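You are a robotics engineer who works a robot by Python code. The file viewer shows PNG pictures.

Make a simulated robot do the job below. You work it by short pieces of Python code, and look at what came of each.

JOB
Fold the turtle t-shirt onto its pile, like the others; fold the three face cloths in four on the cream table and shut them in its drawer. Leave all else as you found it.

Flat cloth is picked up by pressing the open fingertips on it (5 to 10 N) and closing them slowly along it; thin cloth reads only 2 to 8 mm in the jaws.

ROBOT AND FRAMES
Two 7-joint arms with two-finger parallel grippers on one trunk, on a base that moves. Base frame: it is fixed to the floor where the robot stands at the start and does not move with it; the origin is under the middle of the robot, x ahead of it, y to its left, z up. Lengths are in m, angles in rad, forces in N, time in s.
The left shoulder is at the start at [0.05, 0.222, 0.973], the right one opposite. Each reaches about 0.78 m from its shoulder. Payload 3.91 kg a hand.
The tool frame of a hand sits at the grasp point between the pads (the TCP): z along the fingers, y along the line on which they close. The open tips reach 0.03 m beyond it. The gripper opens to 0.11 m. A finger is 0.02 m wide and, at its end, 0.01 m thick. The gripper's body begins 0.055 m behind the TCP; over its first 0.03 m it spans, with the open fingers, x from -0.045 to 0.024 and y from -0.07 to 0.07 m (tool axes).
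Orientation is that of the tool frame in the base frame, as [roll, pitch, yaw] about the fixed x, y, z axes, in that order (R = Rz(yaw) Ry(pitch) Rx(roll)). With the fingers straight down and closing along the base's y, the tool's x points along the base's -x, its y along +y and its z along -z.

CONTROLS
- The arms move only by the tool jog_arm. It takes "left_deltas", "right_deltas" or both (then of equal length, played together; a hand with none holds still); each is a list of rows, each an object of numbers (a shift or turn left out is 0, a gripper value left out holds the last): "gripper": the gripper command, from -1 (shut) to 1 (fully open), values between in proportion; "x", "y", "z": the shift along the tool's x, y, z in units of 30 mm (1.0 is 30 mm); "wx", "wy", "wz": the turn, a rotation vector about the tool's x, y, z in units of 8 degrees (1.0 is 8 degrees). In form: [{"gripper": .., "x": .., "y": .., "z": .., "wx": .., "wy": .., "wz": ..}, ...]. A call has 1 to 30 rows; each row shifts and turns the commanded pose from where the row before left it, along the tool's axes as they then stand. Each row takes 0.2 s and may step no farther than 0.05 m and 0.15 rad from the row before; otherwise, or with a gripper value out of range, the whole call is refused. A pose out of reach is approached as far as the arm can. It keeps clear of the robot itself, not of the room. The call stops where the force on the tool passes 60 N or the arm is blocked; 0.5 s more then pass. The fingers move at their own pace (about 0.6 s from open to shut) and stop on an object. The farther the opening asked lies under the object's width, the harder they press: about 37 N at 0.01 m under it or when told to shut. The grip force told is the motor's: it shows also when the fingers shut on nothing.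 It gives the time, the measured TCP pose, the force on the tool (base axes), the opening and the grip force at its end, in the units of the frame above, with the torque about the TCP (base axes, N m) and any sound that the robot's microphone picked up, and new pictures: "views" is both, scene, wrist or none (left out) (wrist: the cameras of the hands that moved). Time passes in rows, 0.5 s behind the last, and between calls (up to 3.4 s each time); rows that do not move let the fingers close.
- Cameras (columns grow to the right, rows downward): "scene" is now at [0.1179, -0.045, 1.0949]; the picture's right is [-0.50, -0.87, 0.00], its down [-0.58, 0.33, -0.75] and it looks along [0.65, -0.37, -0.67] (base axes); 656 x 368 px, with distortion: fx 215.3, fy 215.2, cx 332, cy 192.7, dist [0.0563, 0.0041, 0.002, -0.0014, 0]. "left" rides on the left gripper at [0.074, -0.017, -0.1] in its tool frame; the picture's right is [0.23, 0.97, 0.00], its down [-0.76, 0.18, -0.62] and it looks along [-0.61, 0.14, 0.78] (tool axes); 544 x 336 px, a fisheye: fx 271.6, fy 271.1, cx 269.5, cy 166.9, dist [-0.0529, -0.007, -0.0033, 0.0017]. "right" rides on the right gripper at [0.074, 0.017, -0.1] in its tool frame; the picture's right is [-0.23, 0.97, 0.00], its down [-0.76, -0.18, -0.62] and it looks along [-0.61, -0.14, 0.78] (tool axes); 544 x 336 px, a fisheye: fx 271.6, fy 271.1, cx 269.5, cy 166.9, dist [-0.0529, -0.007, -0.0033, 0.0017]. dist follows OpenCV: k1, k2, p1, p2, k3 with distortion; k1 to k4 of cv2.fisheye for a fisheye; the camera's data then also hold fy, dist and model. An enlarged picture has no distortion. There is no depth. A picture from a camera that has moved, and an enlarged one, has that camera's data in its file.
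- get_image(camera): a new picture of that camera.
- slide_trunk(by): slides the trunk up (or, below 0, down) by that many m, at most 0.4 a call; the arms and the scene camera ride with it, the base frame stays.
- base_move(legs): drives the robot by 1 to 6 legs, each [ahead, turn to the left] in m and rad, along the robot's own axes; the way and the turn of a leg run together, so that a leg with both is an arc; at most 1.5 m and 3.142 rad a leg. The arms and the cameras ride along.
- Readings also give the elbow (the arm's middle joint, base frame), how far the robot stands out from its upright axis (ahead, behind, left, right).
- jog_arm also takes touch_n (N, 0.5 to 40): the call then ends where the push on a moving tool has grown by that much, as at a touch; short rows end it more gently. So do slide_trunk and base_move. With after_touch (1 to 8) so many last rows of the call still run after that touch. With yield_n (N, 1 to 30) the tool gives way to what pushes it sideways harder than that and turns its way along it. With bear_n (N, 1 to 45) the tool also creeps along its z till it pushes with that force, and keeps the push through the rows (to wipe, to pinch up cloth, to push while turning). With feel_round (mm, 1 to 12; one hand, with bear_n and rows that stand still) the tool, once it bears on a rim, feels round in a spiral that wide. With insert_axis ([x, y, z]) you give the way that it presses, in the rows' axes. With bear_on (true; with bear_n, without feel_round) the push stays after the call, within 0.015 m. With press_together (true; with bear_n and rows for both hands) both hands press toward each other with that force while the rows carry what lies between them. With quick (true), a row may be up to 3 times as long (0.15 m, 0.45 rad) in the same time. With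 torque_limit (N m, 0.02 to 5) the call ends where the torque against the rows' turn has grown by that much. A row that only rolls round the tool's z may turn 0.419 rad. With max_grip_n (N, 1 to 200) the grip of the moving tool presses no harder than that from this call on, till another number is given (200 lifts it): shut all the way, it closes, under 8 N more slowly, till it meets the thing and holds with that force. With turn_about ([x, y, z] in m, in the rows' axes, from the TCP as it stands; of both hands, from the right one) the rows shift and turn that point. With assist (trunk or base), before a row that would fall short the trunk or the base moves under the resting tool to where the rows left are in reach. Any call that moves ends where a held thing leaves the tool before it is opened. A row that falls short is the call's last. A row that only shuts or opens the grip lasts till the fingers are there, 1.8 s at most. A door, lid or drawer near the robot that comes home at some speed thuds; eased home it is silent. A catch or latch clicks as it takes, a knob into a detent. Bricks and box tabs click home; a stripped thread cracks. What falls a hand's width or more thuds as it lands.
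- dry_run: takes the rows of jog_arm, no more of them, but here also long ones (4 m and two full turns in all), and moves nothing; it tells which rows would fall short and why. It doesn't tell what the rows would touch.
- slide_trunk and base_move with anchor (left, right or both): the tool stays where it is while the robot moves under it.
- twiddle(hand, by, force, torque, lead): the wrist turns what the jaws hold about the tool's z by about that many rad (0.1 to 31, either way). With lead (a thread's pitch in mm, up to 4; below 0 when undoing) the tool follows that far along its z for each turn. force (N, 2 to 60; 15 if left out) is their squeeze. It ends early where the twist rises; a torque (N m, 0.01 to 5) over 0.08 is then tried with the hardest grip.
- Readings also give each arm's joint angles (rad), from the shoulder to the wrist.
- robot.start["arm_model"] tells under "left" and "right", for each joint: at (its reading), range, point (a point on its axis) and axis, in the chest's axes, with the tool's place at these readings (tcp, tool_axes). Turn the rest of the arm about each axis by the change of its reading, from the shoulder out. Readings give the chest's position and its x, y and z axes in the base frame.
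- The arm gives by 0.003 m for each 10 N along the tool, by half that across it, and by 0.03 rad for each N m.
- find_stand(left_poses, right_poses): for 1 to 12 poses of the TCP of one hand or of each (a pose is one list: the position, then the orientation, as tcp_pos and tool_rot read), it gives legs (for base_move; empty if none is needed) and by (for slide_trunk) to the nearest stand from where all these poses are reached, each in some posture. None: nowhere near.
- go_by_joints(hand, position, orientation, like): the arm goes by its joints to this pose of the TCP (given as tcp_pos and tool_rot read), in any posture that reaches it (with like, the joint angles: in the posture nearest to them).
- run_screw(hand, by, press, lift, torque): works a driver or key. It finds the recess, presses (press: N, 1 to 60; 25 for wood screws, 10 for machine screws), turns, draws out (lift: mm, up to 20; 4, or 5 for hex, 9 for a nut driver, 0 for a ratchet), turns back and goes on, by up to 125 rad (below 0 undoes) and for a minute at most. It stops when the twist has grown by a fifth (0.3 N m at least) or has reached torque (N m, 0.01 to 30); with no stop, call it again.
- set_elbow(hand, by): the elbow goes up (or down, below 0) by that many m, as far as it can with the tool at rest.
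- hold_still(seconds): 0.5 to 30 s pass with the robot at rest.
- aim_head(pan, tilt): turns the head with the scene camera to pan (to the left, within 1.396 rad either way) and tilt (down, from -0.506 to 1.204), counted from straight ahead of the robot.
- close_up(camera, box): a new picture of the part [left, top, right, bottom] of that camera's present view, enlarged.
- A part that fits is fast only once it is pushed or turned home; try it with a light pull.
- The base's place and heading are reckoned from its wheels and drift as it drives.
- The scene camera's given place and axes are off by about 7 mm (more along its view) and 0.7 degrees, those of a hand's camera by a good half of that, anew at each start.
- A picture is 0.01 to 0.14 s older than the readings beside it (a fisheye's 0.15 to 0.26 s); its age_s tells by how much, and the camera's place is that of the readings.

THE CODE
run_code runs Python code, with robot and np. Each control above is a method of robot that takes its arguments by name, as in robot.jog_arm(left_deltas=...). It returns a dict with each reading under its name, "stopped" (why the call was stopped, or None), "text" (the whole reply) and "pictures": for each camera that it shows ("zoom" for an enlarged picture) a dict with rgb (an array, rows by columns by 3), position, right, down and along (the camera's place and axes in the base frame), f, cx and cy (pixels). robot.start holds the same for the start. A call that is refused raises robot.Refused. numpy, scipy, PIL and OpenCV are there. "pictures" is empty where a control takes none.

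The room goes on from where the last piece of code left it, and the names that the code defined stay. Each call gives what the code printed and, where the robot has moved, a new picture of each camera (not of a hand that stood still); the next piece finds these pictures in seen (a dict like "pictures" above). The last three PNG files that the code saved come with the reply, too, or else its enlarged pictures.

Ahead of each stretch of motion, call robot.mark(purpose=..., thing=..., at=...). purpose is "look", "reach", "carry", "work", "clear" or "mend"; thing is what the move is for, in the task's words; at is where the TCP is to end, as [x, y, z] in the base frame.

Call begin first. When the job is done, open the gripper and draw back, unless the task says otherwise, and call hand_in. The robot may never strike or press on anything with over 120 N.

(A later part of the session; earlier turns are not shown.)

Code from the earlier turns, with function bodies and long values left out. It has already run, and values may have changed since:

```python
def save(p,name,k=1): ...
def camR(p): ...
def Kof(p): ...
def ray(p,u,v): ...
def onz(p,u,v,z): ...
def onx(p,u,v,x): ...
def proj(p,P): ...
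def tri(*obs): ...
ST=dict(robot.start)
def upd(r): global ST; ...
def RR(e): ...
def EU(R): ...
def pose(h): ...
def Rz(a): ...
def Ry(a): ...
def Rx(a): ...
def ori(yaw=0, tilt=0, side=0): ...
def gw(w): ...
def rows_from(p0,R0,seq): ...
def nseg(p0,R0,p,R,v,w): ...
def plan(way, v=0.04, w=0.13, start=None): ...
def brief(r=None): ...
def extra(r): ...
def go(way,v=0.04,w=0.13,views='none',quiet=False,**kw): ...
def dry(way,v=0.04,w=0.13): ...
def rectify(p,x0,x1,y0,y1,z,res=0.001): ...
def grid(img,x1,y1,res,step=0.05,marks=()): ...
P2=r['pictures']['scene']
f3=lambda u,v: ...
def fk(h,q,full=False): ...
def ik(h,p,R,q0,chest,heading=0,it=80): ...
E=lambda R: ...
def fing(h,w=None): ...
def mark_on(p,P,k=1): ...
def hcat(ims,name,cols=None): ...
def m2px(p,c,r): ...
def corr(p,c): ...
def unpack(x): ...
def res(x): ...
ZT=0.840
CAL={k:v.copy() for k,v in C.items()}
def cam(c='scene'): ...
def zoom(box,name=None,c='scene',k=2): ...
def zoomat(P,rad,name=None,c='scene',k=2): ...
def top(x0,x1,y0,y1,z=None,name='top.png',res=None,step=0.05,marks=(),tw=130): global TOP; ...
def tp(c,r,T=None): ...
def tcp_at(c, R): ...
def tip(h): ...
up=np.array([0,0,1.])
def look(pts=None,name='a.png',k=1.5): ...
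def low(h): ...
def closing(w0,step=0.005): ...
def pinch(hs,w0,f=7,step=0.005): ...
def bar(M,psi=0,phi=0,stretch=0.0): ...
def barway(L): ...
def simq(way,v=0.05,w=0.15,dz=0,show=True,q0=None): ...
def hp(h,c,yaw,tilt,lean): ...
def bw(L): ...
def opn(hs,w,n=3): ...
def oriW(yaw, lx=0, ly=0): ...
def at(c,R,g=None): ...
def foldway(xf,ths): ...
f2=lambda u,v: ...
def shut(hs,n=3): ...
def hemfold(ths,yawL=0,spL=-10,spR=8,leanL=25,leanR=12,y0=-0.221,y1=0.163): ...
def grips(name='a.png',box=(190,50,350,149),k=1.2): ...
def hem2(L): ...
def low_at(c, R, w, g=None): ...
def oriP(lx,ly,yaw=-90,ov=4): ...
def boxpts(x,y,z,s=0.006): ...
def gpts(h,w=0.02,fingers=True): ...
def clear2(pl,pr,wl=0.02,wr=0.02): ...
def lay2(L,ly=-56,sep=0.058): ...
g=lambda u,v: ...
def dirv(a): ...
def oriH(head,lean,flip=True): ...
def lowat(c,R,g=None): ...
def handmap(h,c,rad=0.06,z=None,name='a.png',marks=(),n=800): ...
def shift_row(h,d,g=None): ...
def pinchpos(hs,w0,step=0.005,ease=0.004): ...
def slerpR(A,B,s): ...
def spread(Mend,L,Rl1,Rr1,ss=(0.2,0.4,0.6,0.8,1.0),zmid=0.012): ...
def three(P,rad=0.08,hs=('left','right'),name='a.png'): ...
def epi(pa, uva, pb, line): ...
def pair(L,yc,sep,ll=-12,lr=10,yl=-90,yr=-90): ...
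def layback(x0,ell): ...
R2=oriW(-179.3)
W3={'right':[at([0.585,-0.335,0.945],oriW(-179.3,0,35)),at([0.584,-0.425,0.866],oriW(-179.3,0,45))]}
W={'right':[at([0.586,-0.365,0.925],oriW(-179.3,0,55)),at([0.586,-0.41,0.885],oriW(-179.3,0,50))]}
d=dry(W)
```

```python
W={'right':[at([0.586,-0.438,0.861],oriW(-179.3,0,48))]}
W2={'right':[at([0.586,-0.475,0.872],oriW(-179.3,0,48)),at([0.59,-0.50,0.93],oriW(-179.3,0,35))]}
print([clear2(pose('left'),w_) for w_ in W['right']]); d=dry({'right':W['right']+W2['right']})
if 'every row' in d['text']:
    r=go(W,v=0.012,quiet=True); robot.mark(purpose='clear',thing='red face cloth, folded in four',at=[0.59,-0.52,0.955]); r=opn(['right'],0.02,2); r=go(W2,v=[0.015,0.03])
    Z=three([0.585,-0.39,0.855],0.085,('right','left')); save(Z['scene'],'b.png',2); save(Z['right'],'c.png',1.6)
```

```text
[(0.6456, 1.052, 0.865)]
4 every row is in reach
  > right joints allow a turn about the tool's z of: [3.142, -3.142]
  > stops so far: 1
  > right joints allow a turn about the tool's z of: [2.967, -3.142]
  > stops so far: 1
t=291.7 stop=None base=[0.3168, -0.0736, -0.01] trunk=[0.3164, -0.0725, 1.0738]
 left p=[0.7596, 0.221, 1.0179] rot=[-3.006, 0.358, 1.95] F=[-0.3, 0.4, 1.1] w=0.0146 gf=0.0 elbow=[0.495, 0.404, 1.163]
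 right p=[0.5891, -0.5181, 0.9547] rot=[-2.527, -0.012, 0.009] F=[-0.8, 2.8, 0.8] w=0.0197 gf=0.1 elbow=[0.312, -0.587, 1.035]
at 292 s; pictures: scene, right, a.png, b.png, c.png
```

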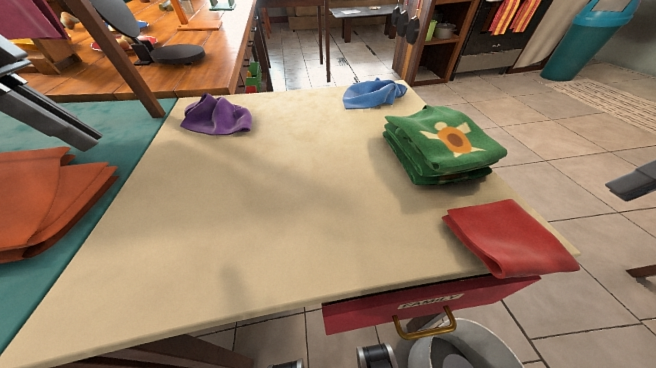

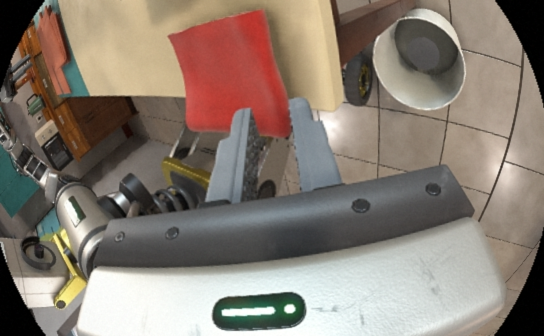

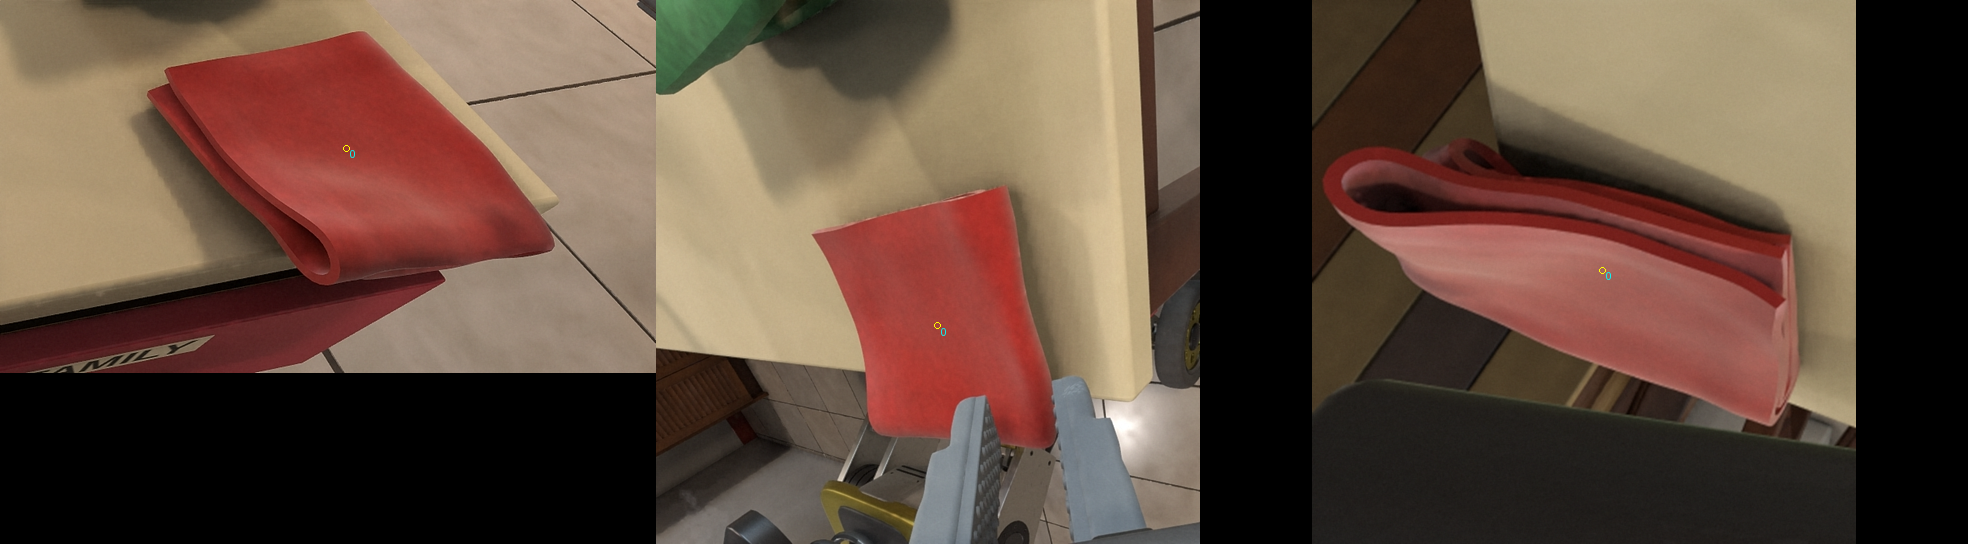

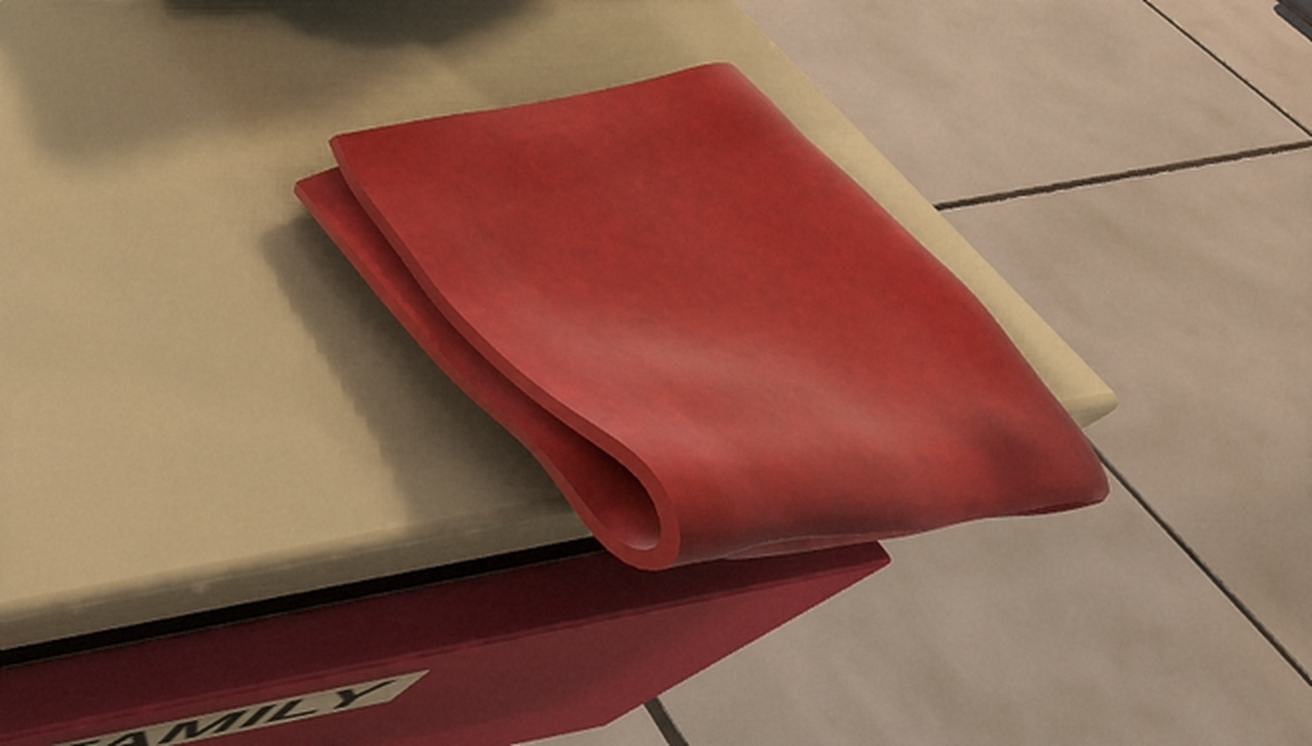

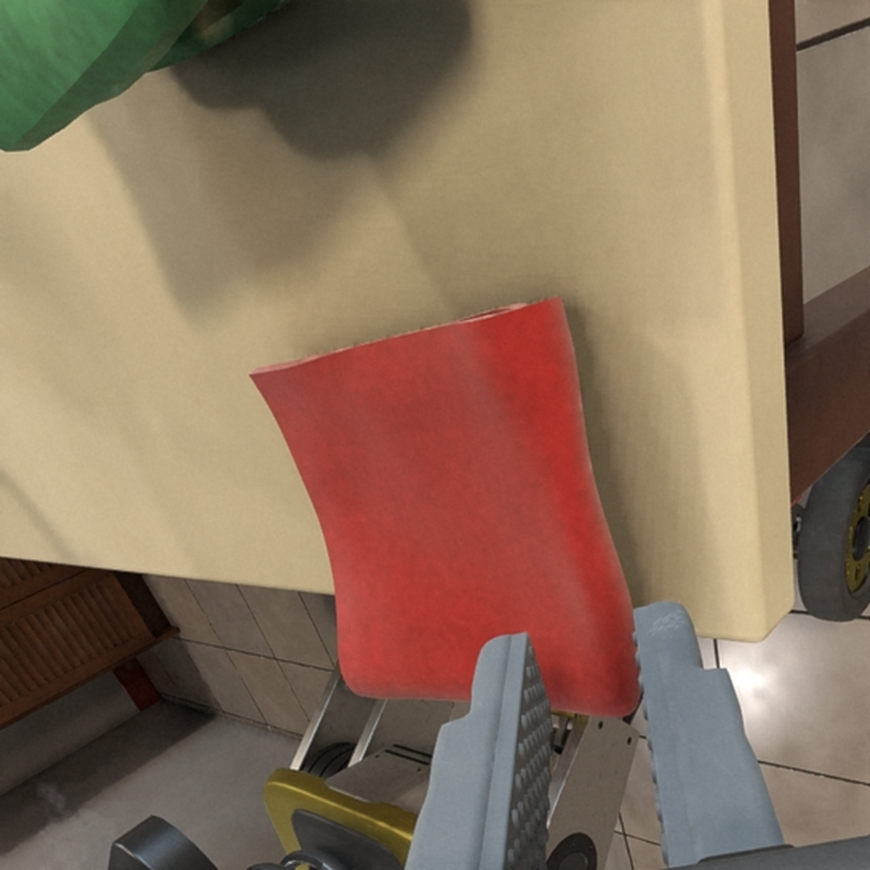

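```python
zl=zoomat([0.56,-0.36,0.85],0.05,'a.png',c='left',k=1.8)
print([onz(Z['left'],*uv,z) for uv,z in[((15,178),0.862),((140,158),0.847),((478,240),0.843),((474,255),0.851),((470,302),0.856)]])
pR=cam('right'); print('bin rim',onz(pR,420,60,0.27),'bin floor',onz(pR,427,47,0.01),'wheel',onz(pR,358,80,0.1))
p0=corr(P2,CAL['scene']); print('start: bin floor',onz(p0,*f3(1303,750),0.01))
top(0.46,0.72,-0.52,-0.26,z=0.858,step=0.02)
```

```text
[array([ 0.5064, -0.3816,  0.862 ]), array([ 0.5361, -0.3634,  0.847 ]), array([ 0.6378, -0.3285,  0.843 ]), array([ 0.6401, -0.3211,  0.851 ]), array([ 0.6428, -0.3506,  0.856 ])]
bin rim [ 0.4184 -0.5218  0.27  ] bin floor [ 0.3939 -0.5287  0.01  ] wheel [ 0.2507 -0.2591  0.1   ]
start: bin floor [ 0.4713 -0.5791  0.01  ]
top: x=0.7200-row*0.000260, y=-0.2600-col*0.000260
at 292 s; pictures: a.png, top.png
```

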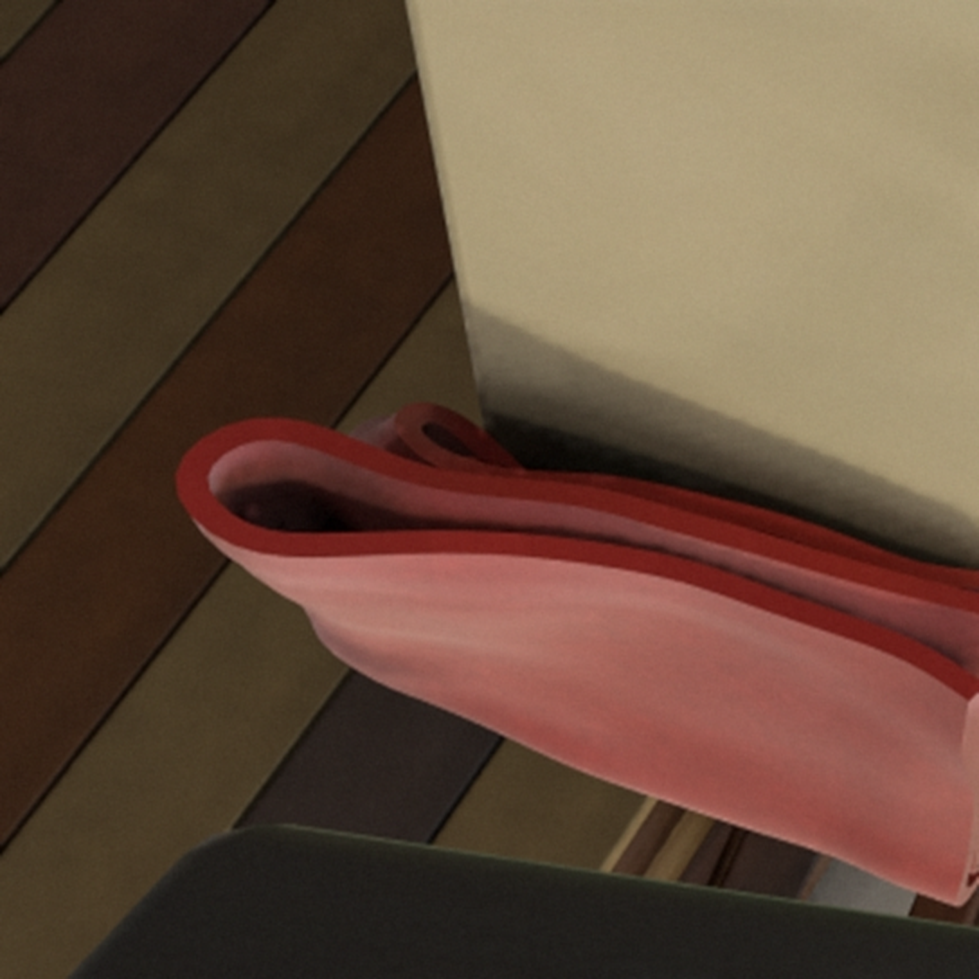

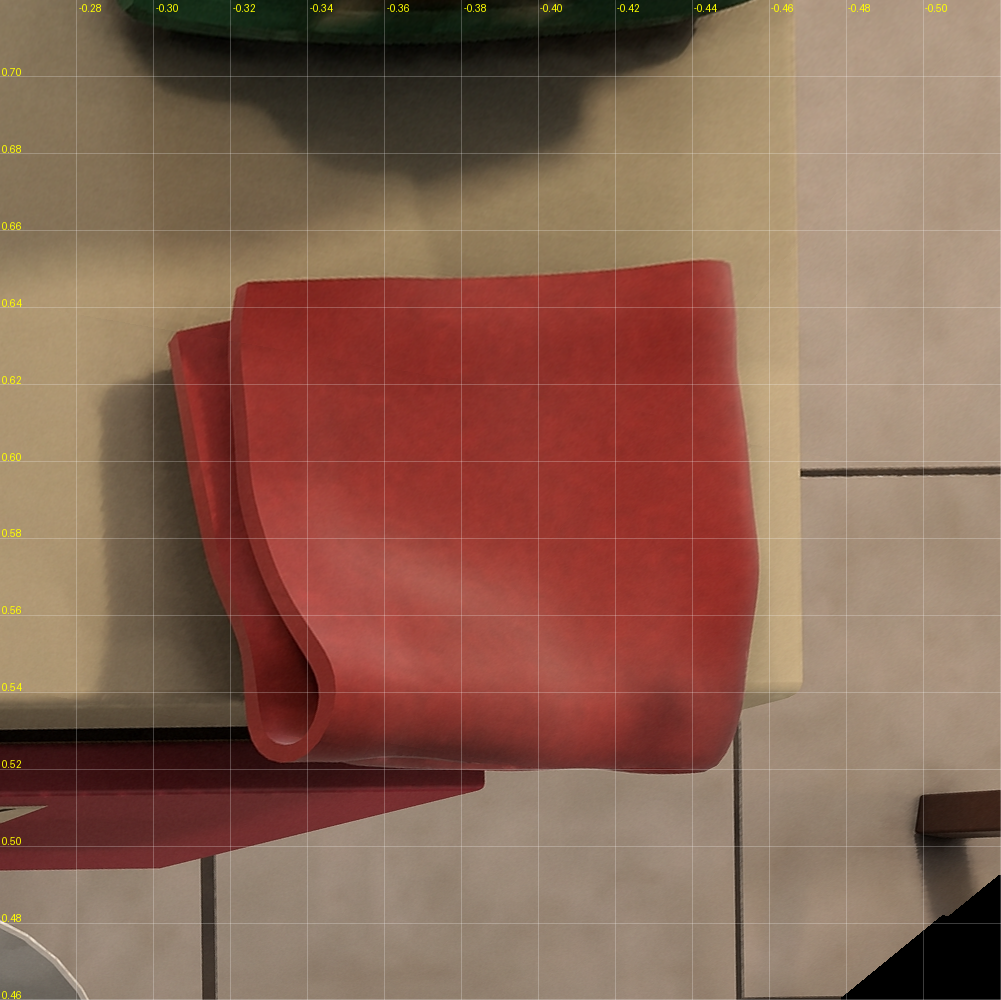

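```python
print('bin disc',tri((p0,*f3(1303,750)),(pR,427,47)))
K1=np.array([1.079,-0.221,ZT]); c1=K1+0.013*dirv(0)+0.020*dirv(-90); R1=oriH(3,52)
robot.mark(purpose='reach',thing='blue face cloth, near corner',at=[float(t) for t in tcp_at(c1,R1)])
W={'right':[at([0.72,-0.40,1.0],oriH(50,30),gw(0.032)),at([0.95,-0.25,0.96],oriH(10,48)),lowat(c1+0.025*up,R1)]}
d=dry({'right':W['right']+[lowat(c1,R1)]},v=0.05,w=0.2)
if 'every row' in d['text']:
    r=go({'right':W['right'][:2]}); 
    if ST['right_elbow'][2]>1.02:
        r=go({'right':W['right'][2:]},v=0.03); handmap('right',c1,marks=[K1,c1])
```

```text
bin disc (array([ 0.4319, -0.5301,  0.1334]), [0.0081, 0.0081])
17 every row is in reach
  > right joints allow a turn about the tool's z of: [2.094, -4.189]
  > stops so far: 1
t=295.1 stop=None base=[0.3168, -0.0736, -0.01] trunk=[0.3162, -0.0727, 1.0742]
 left p=[0.7595, 0.2208, 1.0181] rot=[-3.006, 0.358, 1.95] F=[1.1, 0.7, 1.5] w=0.0146 gf=0.0 elbow=[0.495, 0.404, 1.163]
 right p=[0.9287, -0.2527, 0.9798] rot=[-3.142, -0.834, 0.181] F=[-0.5, 0.0, 2.3] w=0.0319 gf=0.1 elbow=[0.586, -0.477, 1.152]
  > right joints allow a turn about the tool's z of: [2.443, -3.665]
  > stops so far: 1
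t=296.7 stop=None base=[0.3168, -0.0736, -0.01] trunk=[0.3162, -0.0725, 1.0742]
 left p=[0.7595, 0.221, 1.0181] rot=[-3.006, 0.358, 1.95] F=[0.6, 2.0, 1.2] w=0.0146 gf=0.0 elbow=[0.495, 0.404, 1.163]
 right p=[1.0731, -0.2434, 0.8898] rot=[-3.136, -0.913, 0.042] F=[-2.7, 0.4, 0.9] w=0.0319 gf=0.0 elbow=[0.657, -0.346, 1.064]
at 297 s; pictures: scene, right, a.png
```

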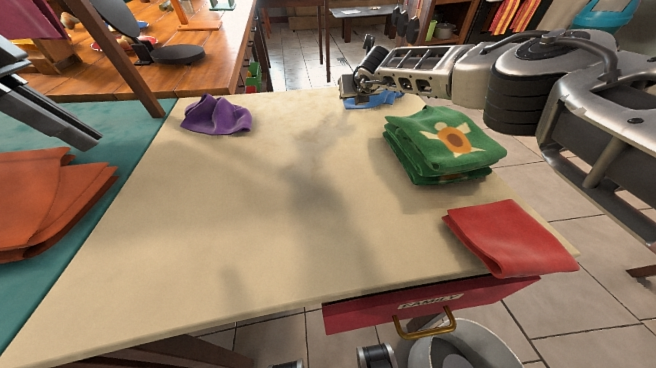

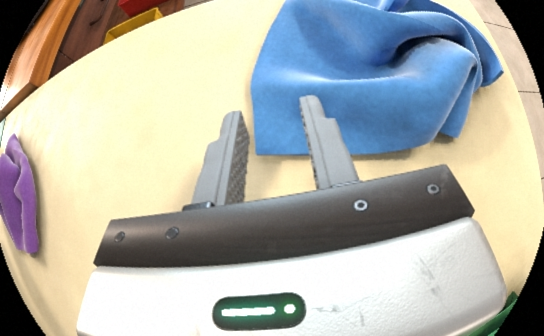

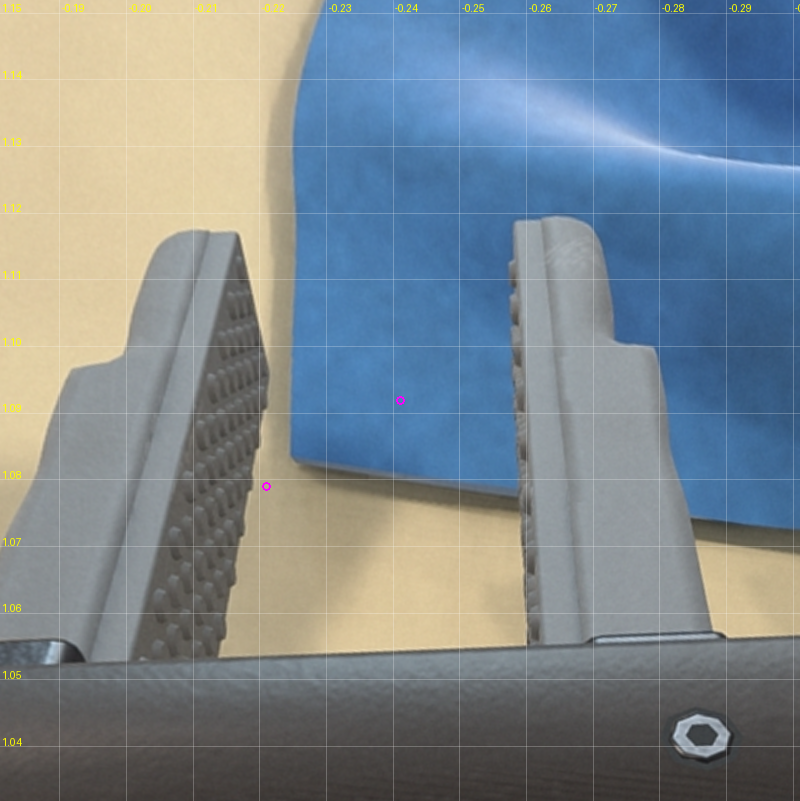

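```python
c1=np.array([1.094,-0.2455,ZT]); R1=oriH(1,52)
r=go({'right':[lowat(c1+0.009*up,R1),lowat(c1,R1)]},v=[0.02,0.005]); print(low('right'))
if 4<r['right_force'][2]<14:
    r=pinchpos(['right'],0.032); zoom([190,30,370,170],'a.png',c='right',k=1.4)
```

```text
> right joints allow a turn about the tool's z of: [2.269, -3.665]
  > stops so far: 1
t=297.7 stop=None base=[0.3168, -0.0736, -0.01] trunk=[0.3159, -0.0724, 1.0742]
 left p=[0.7592, 0.2211, 1.0181] rot=[-3.006, 0.358, 1.95] F=[0.2, 1.2, 0.3] w=0.0146 gf=0.1 elbow=[0.495, 0.404, 1.163]
 right p=[1.0758, -0.2456, 0.8676] rot=[3.135, -0.908, 0.026] F=[-3.0, 0.9, 6.1] w=0.0319 gf=0.1 elbow=[0.658, -0.332, 1.049]
[ 1.0945 -0.2453  0.8428]
  > right joints allow a turn about the tool's z of: [2.269, -3.665]
  > stops so far: 1
t=300.3 stop=None base=[0.3168, -0.0736, -0.01] trunk=[0.3164, -0.0725, 1.0741]
 left p=[0.7596, 0.2211, 1.0178] rot=[-3.004, 0.358, 1.95] F=[0.2, 1.3, 0.5] w=0.0146 gf=0.0 elbow=[0.495, 0.405, 1.163]
 right p=[1.0762, -0.2453, 0.8689] rot=[3.138, -0.904, 0.016] F=[-1.8, 1.5, 1.4] w=0.0041 gf=28.2 elbow=[0.658, -0.331, 1.05]
at 300 s; pictures: scene, right, a.png
```

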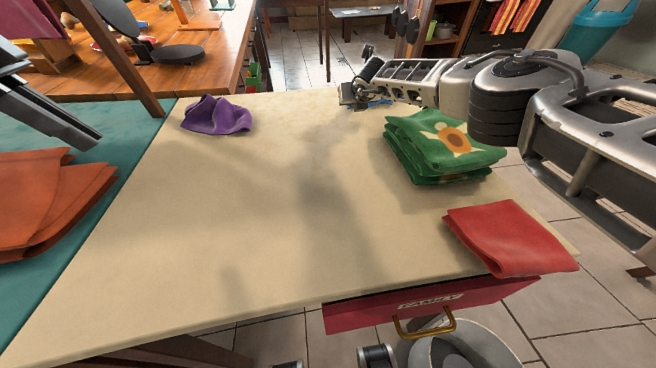

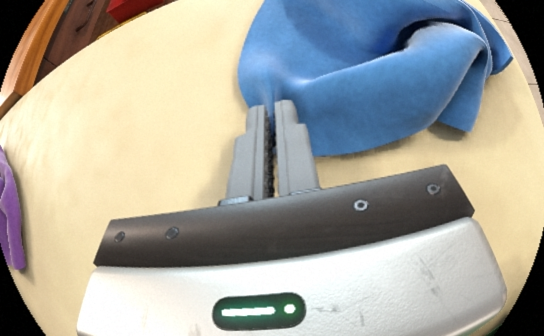

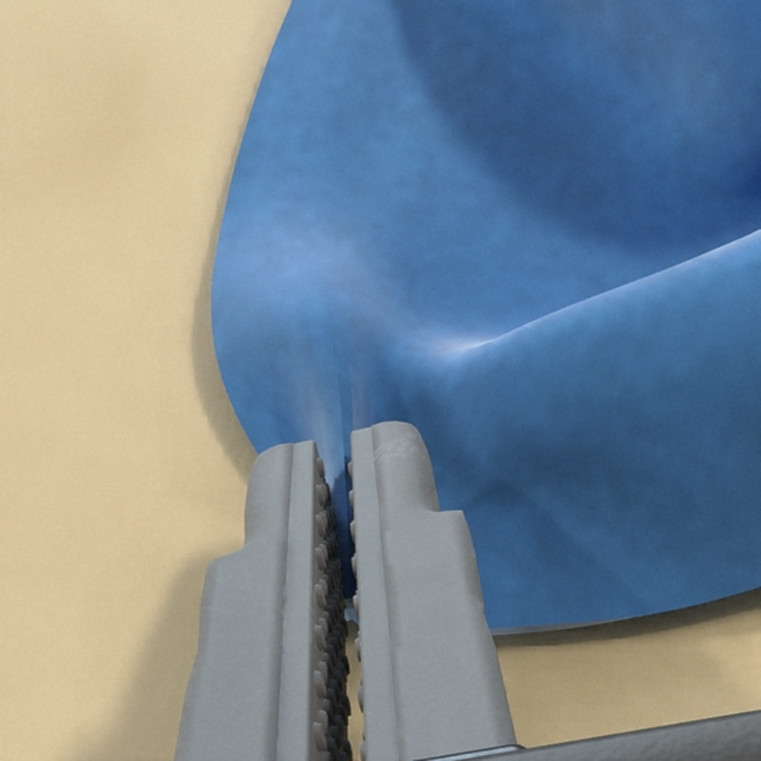

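```python
save(cam(),'s.png',2); look()
print(tip('right'),tip('left'))
```

```text
[ 1.0998 -0.245   0.8503] [0.7596 0.2099 0.99  ]
at 300 s; pictures: s.png, a.png
```

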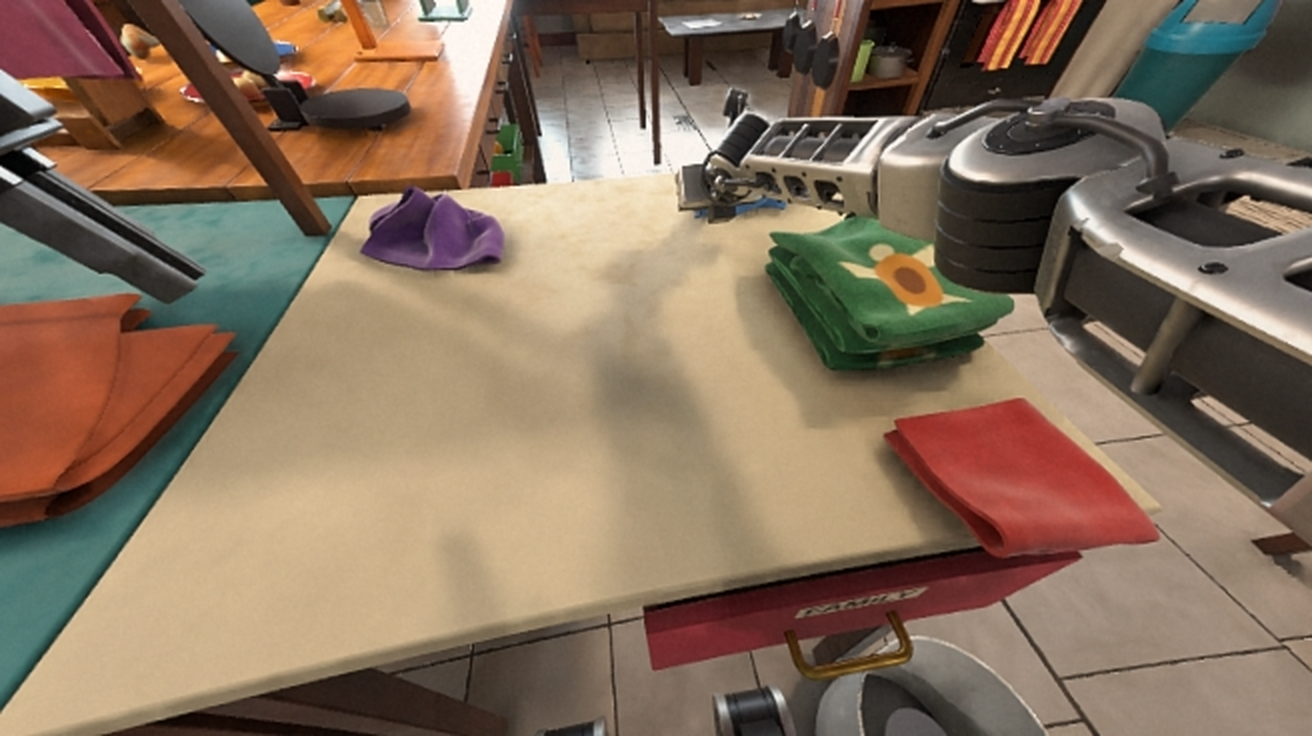

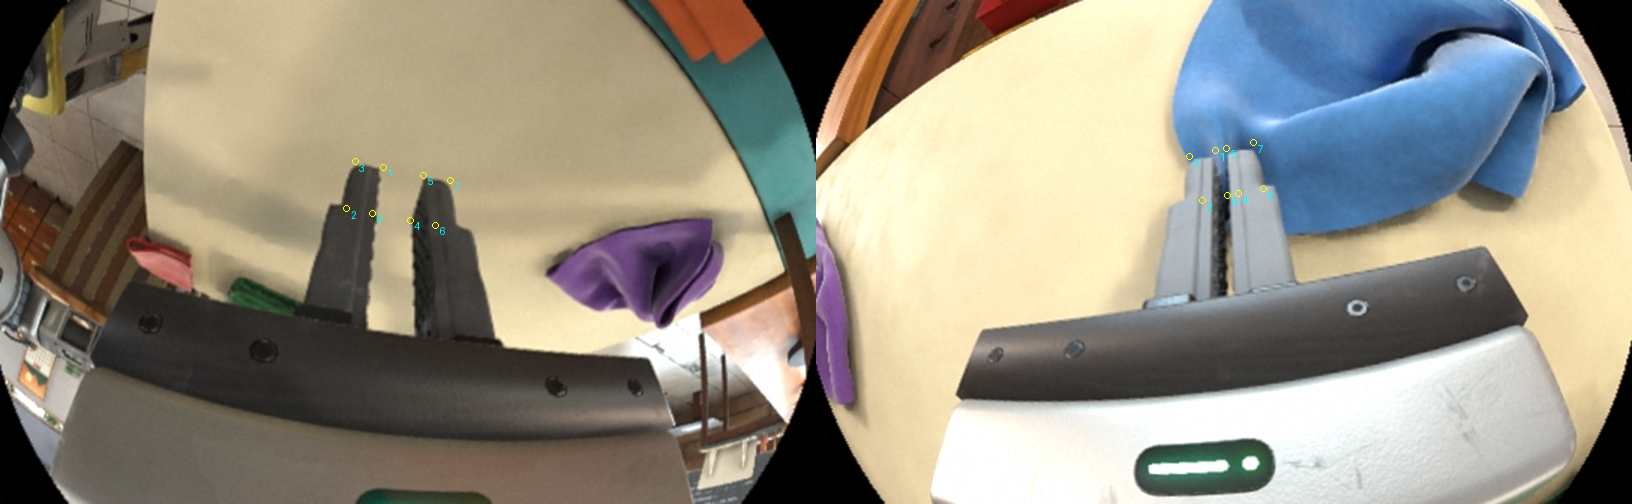

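```python
R0=pose('right')[1]; R1=Ry(-14)@oriH(40,25)
W={'right':[at([1.09,-0.225,0.92],slerpR(R0,R1,0.05)),at([1.06,-0.14,1.05],slerpR(R0,R1,0.25)),at([0.98,-0.08,1.16],slerpR(R0,R1,0.65)),at([0.875,-0.05,1.195],R1)]}
d=dry(W,v=0.03)
if 'every row' in d['text']:
    robot.mark(purpose='carry',thing='blue face cloth',at=[float(t) for t in W['right'][-1][0]])
    go(W,v=0.03)
    upd(robot.hold_still(seconds=2)); brief()
    save(cam(),'s.png',2); look()
```

```text
18 every row is in reach
  > right joints allow a turn about the tool's z of: [2.793, -3.142]
  > stops so far: 1
t=304.4 stop=None base=[0.3168, -0.0736, -0.01] trunk=[0.3165, -0.0725, 1.0737]
 left p=[0.7597, 0.221, 1.0178] rot=[-3.004, 0.358, 1.95] F=[-0.1, 1.3, 1.5] w=0.0146 gf=0.1 elbow=[0.495, 0.404, 1.163]
 right p=[0.8577, -0.0597, 1.2189] rot=[2.946, -0.618, 0.803] F=[-0.9, 1.4, 1.4] w=0.0038 gf=26.8 elbow=[0.601, -0.324, 1.251]
t=306.5 stop=None base=[0.3168, -0.0736, -0.01] trunk=[0.3164, -0.0725, 1.0737]
 left p=[0.7596, 0.221, 1.0179] rot=[-3.004, 0.358, 1.95] F=[-0.2, 1.1, 1.5] w=0.0146 gf=0.0 elbow=[0.495, 0.404, 1.163]
 right p=[0.8574, -0.0595, 1.2191] rot=[2.946, -0.618, 0.803] F=[-1.8, 1.1, 0.9] w=0.0038 gf=27.5 elbow=[0.601, -0.324, 1.251]
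at 308 s; pictures: scene, right, s.png, a.png
```

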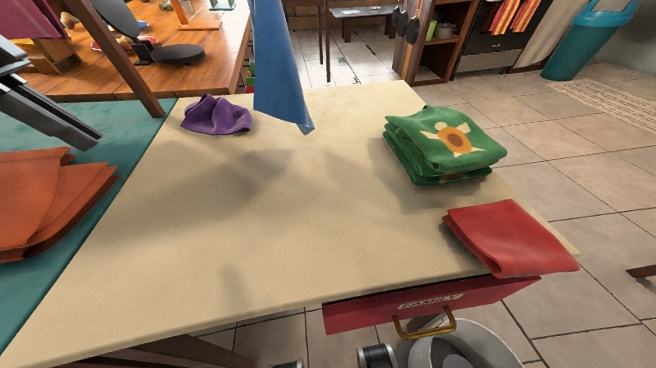

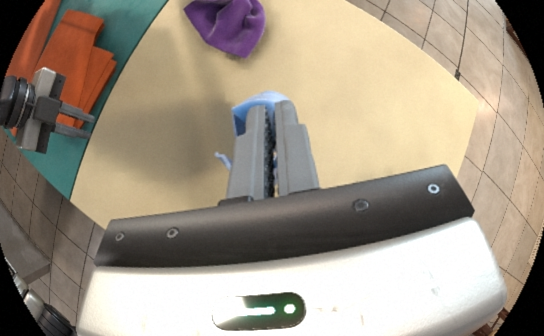

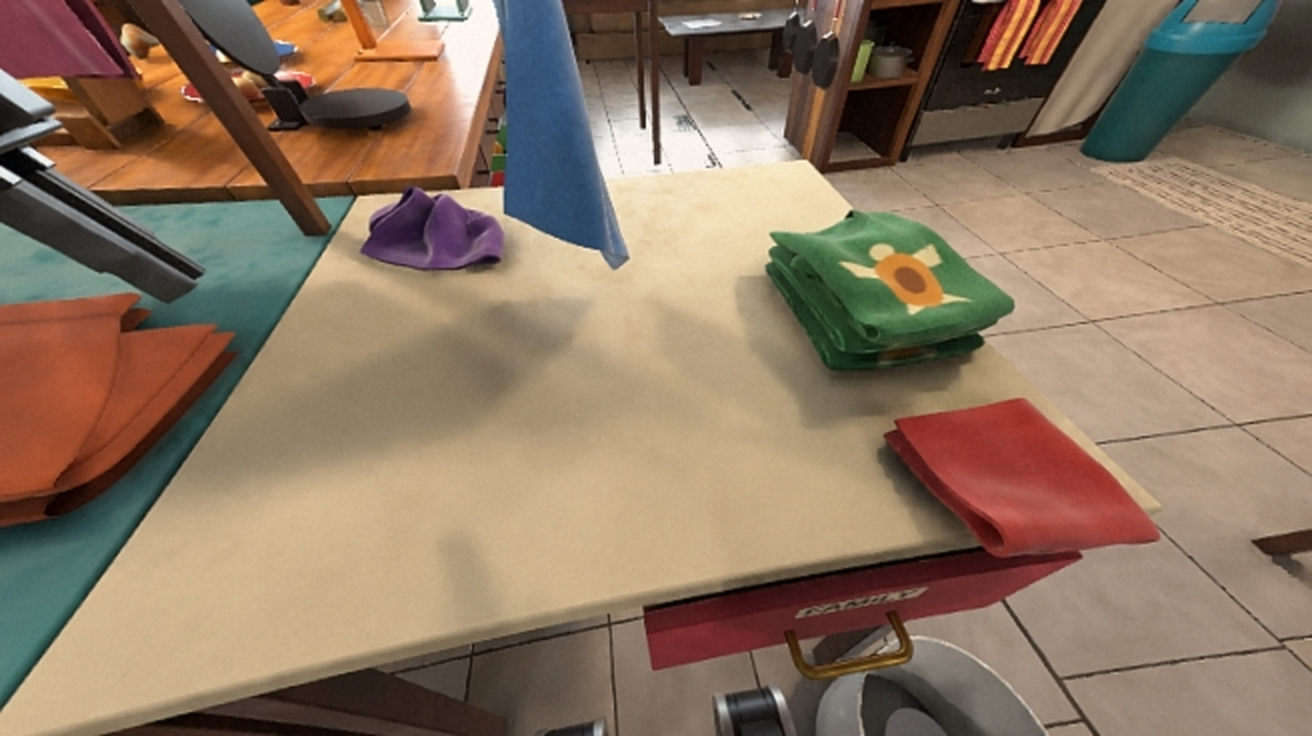

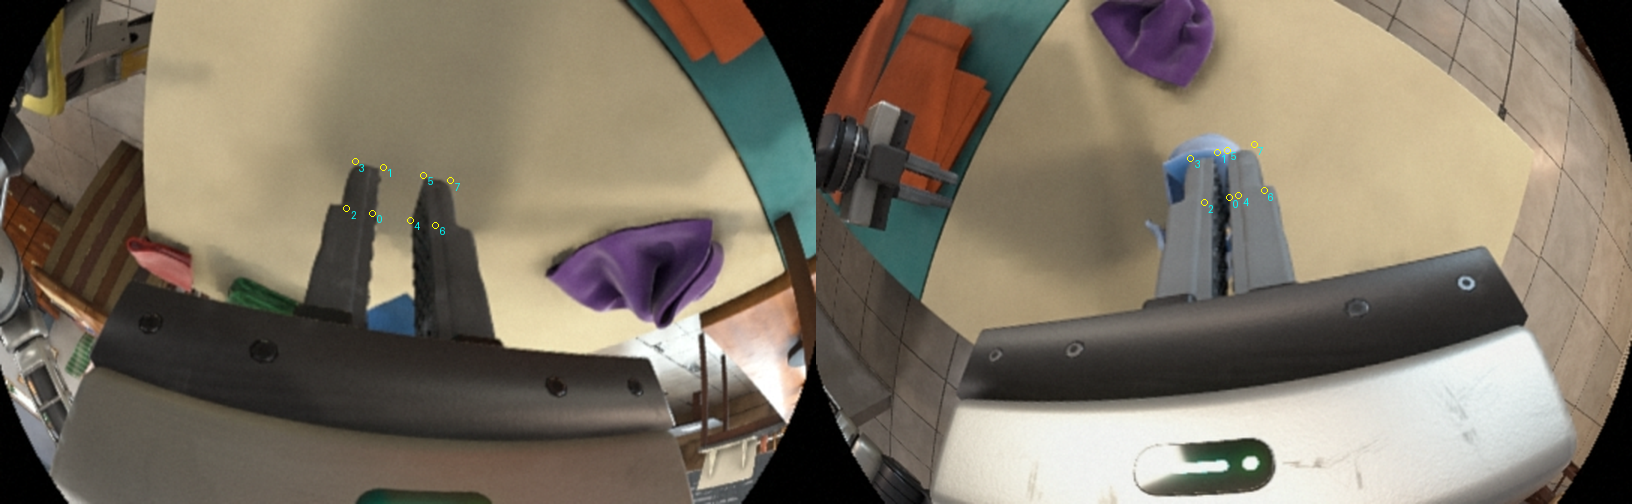

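```python
zs=zoom([200,0,440,150]); save(zs,'a.png',2)
zl=zoom([200,160,340,246],c='left'); zr=zoom([180,70,340,220],c='right')
hcat([mark_on(zl,[[0,0,0]]),mark_on(zr,[[0,0,0]])],'b.png'); print(zs['rgb'].shape,zl['rgb'].shape,zr['rgb'].shape, zs['position'])
```

```text
(373, 656, 3) (544, 544, 3) (544, 544, 3) [ 0.4402 -0.0816  1.1797]
at 311 s; pictures: a.png, b.png
```

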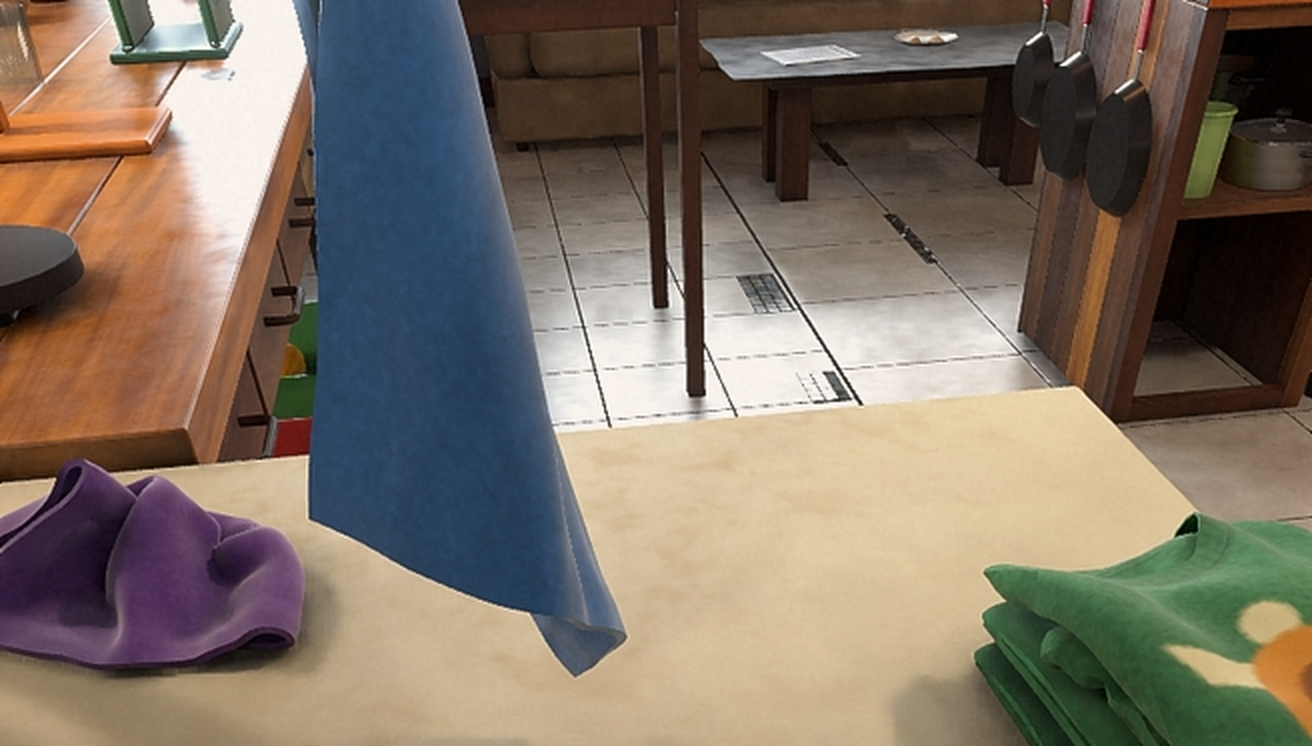

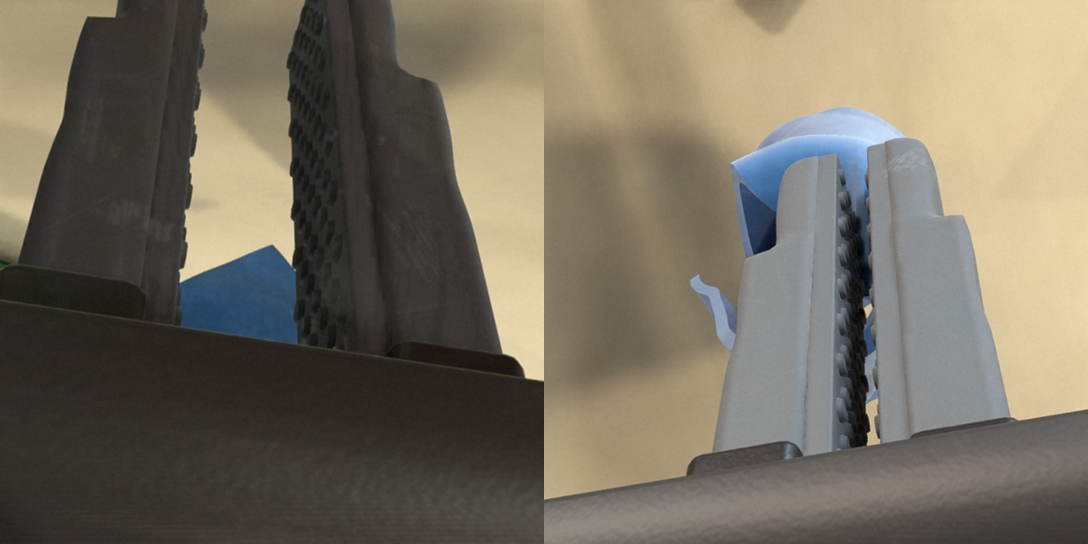

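```python
print(tri((zs,155,259),(zr,150,277)))
print(tri((zs,155,259),(zl,272,245)))
print(tri((zs,289,338),(zl,272,245)))
print(tri((zs,155,259),(zl,272,245),(zr,150,277)))
print(tip('right'))
# direction of the cloth near the corner
for uv in[(165,305),(180,345)]:
    print(epi(zr,uv,zs,[(155,259),(185,272),(225,293),(265,306)]), epi(zr,uv,zs,[(155,259),(157,150),(159,0)]))
```

```text
(array([0.8387, 0.0011, 0.9914]), [0.0005, 0.0005])
(array([0.8746, 0.0172, 0.9483]), [0.0244, 0.0244])
(array([ 0.9159, -0.0862,  0.8671]), [0.0022, 0.0022])
(array([0.8553, 0.0146, 0.9539]), [0.0278, 0.0279, 0.0195])
[ 0.8734 -0.0513  1.1951]
(array([ 0.8312, -0.0101,  0.9887]), np.float64(0.2)) (array([ 0.8351, -0.0193,  1.0615]), np.float64(0.3))
(array([ 0.8192, -0.0234,  0.9871]), np.float64(0.3)) (array([ 0.8299, -0.0345,  1.1116]), np.float64(0.3))
at 311 s; pictures: none, as the robot has not moved
```

```python
robot.mark(purpose='look',thing='blue face cloth',at=[float(t) for t in pose('right')[0]])
upd(robot.aim_head(pan=0.0,tilt=0.55))
z1=zoomat(tip('right')+[0,0,-0.03],0.07,'a.png'); z2=zoomat(tip('right')+[0,0,-0.16],0.27,'b.png')
```

```text
at 312 s; pictures: scene, a.png, b.png
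```

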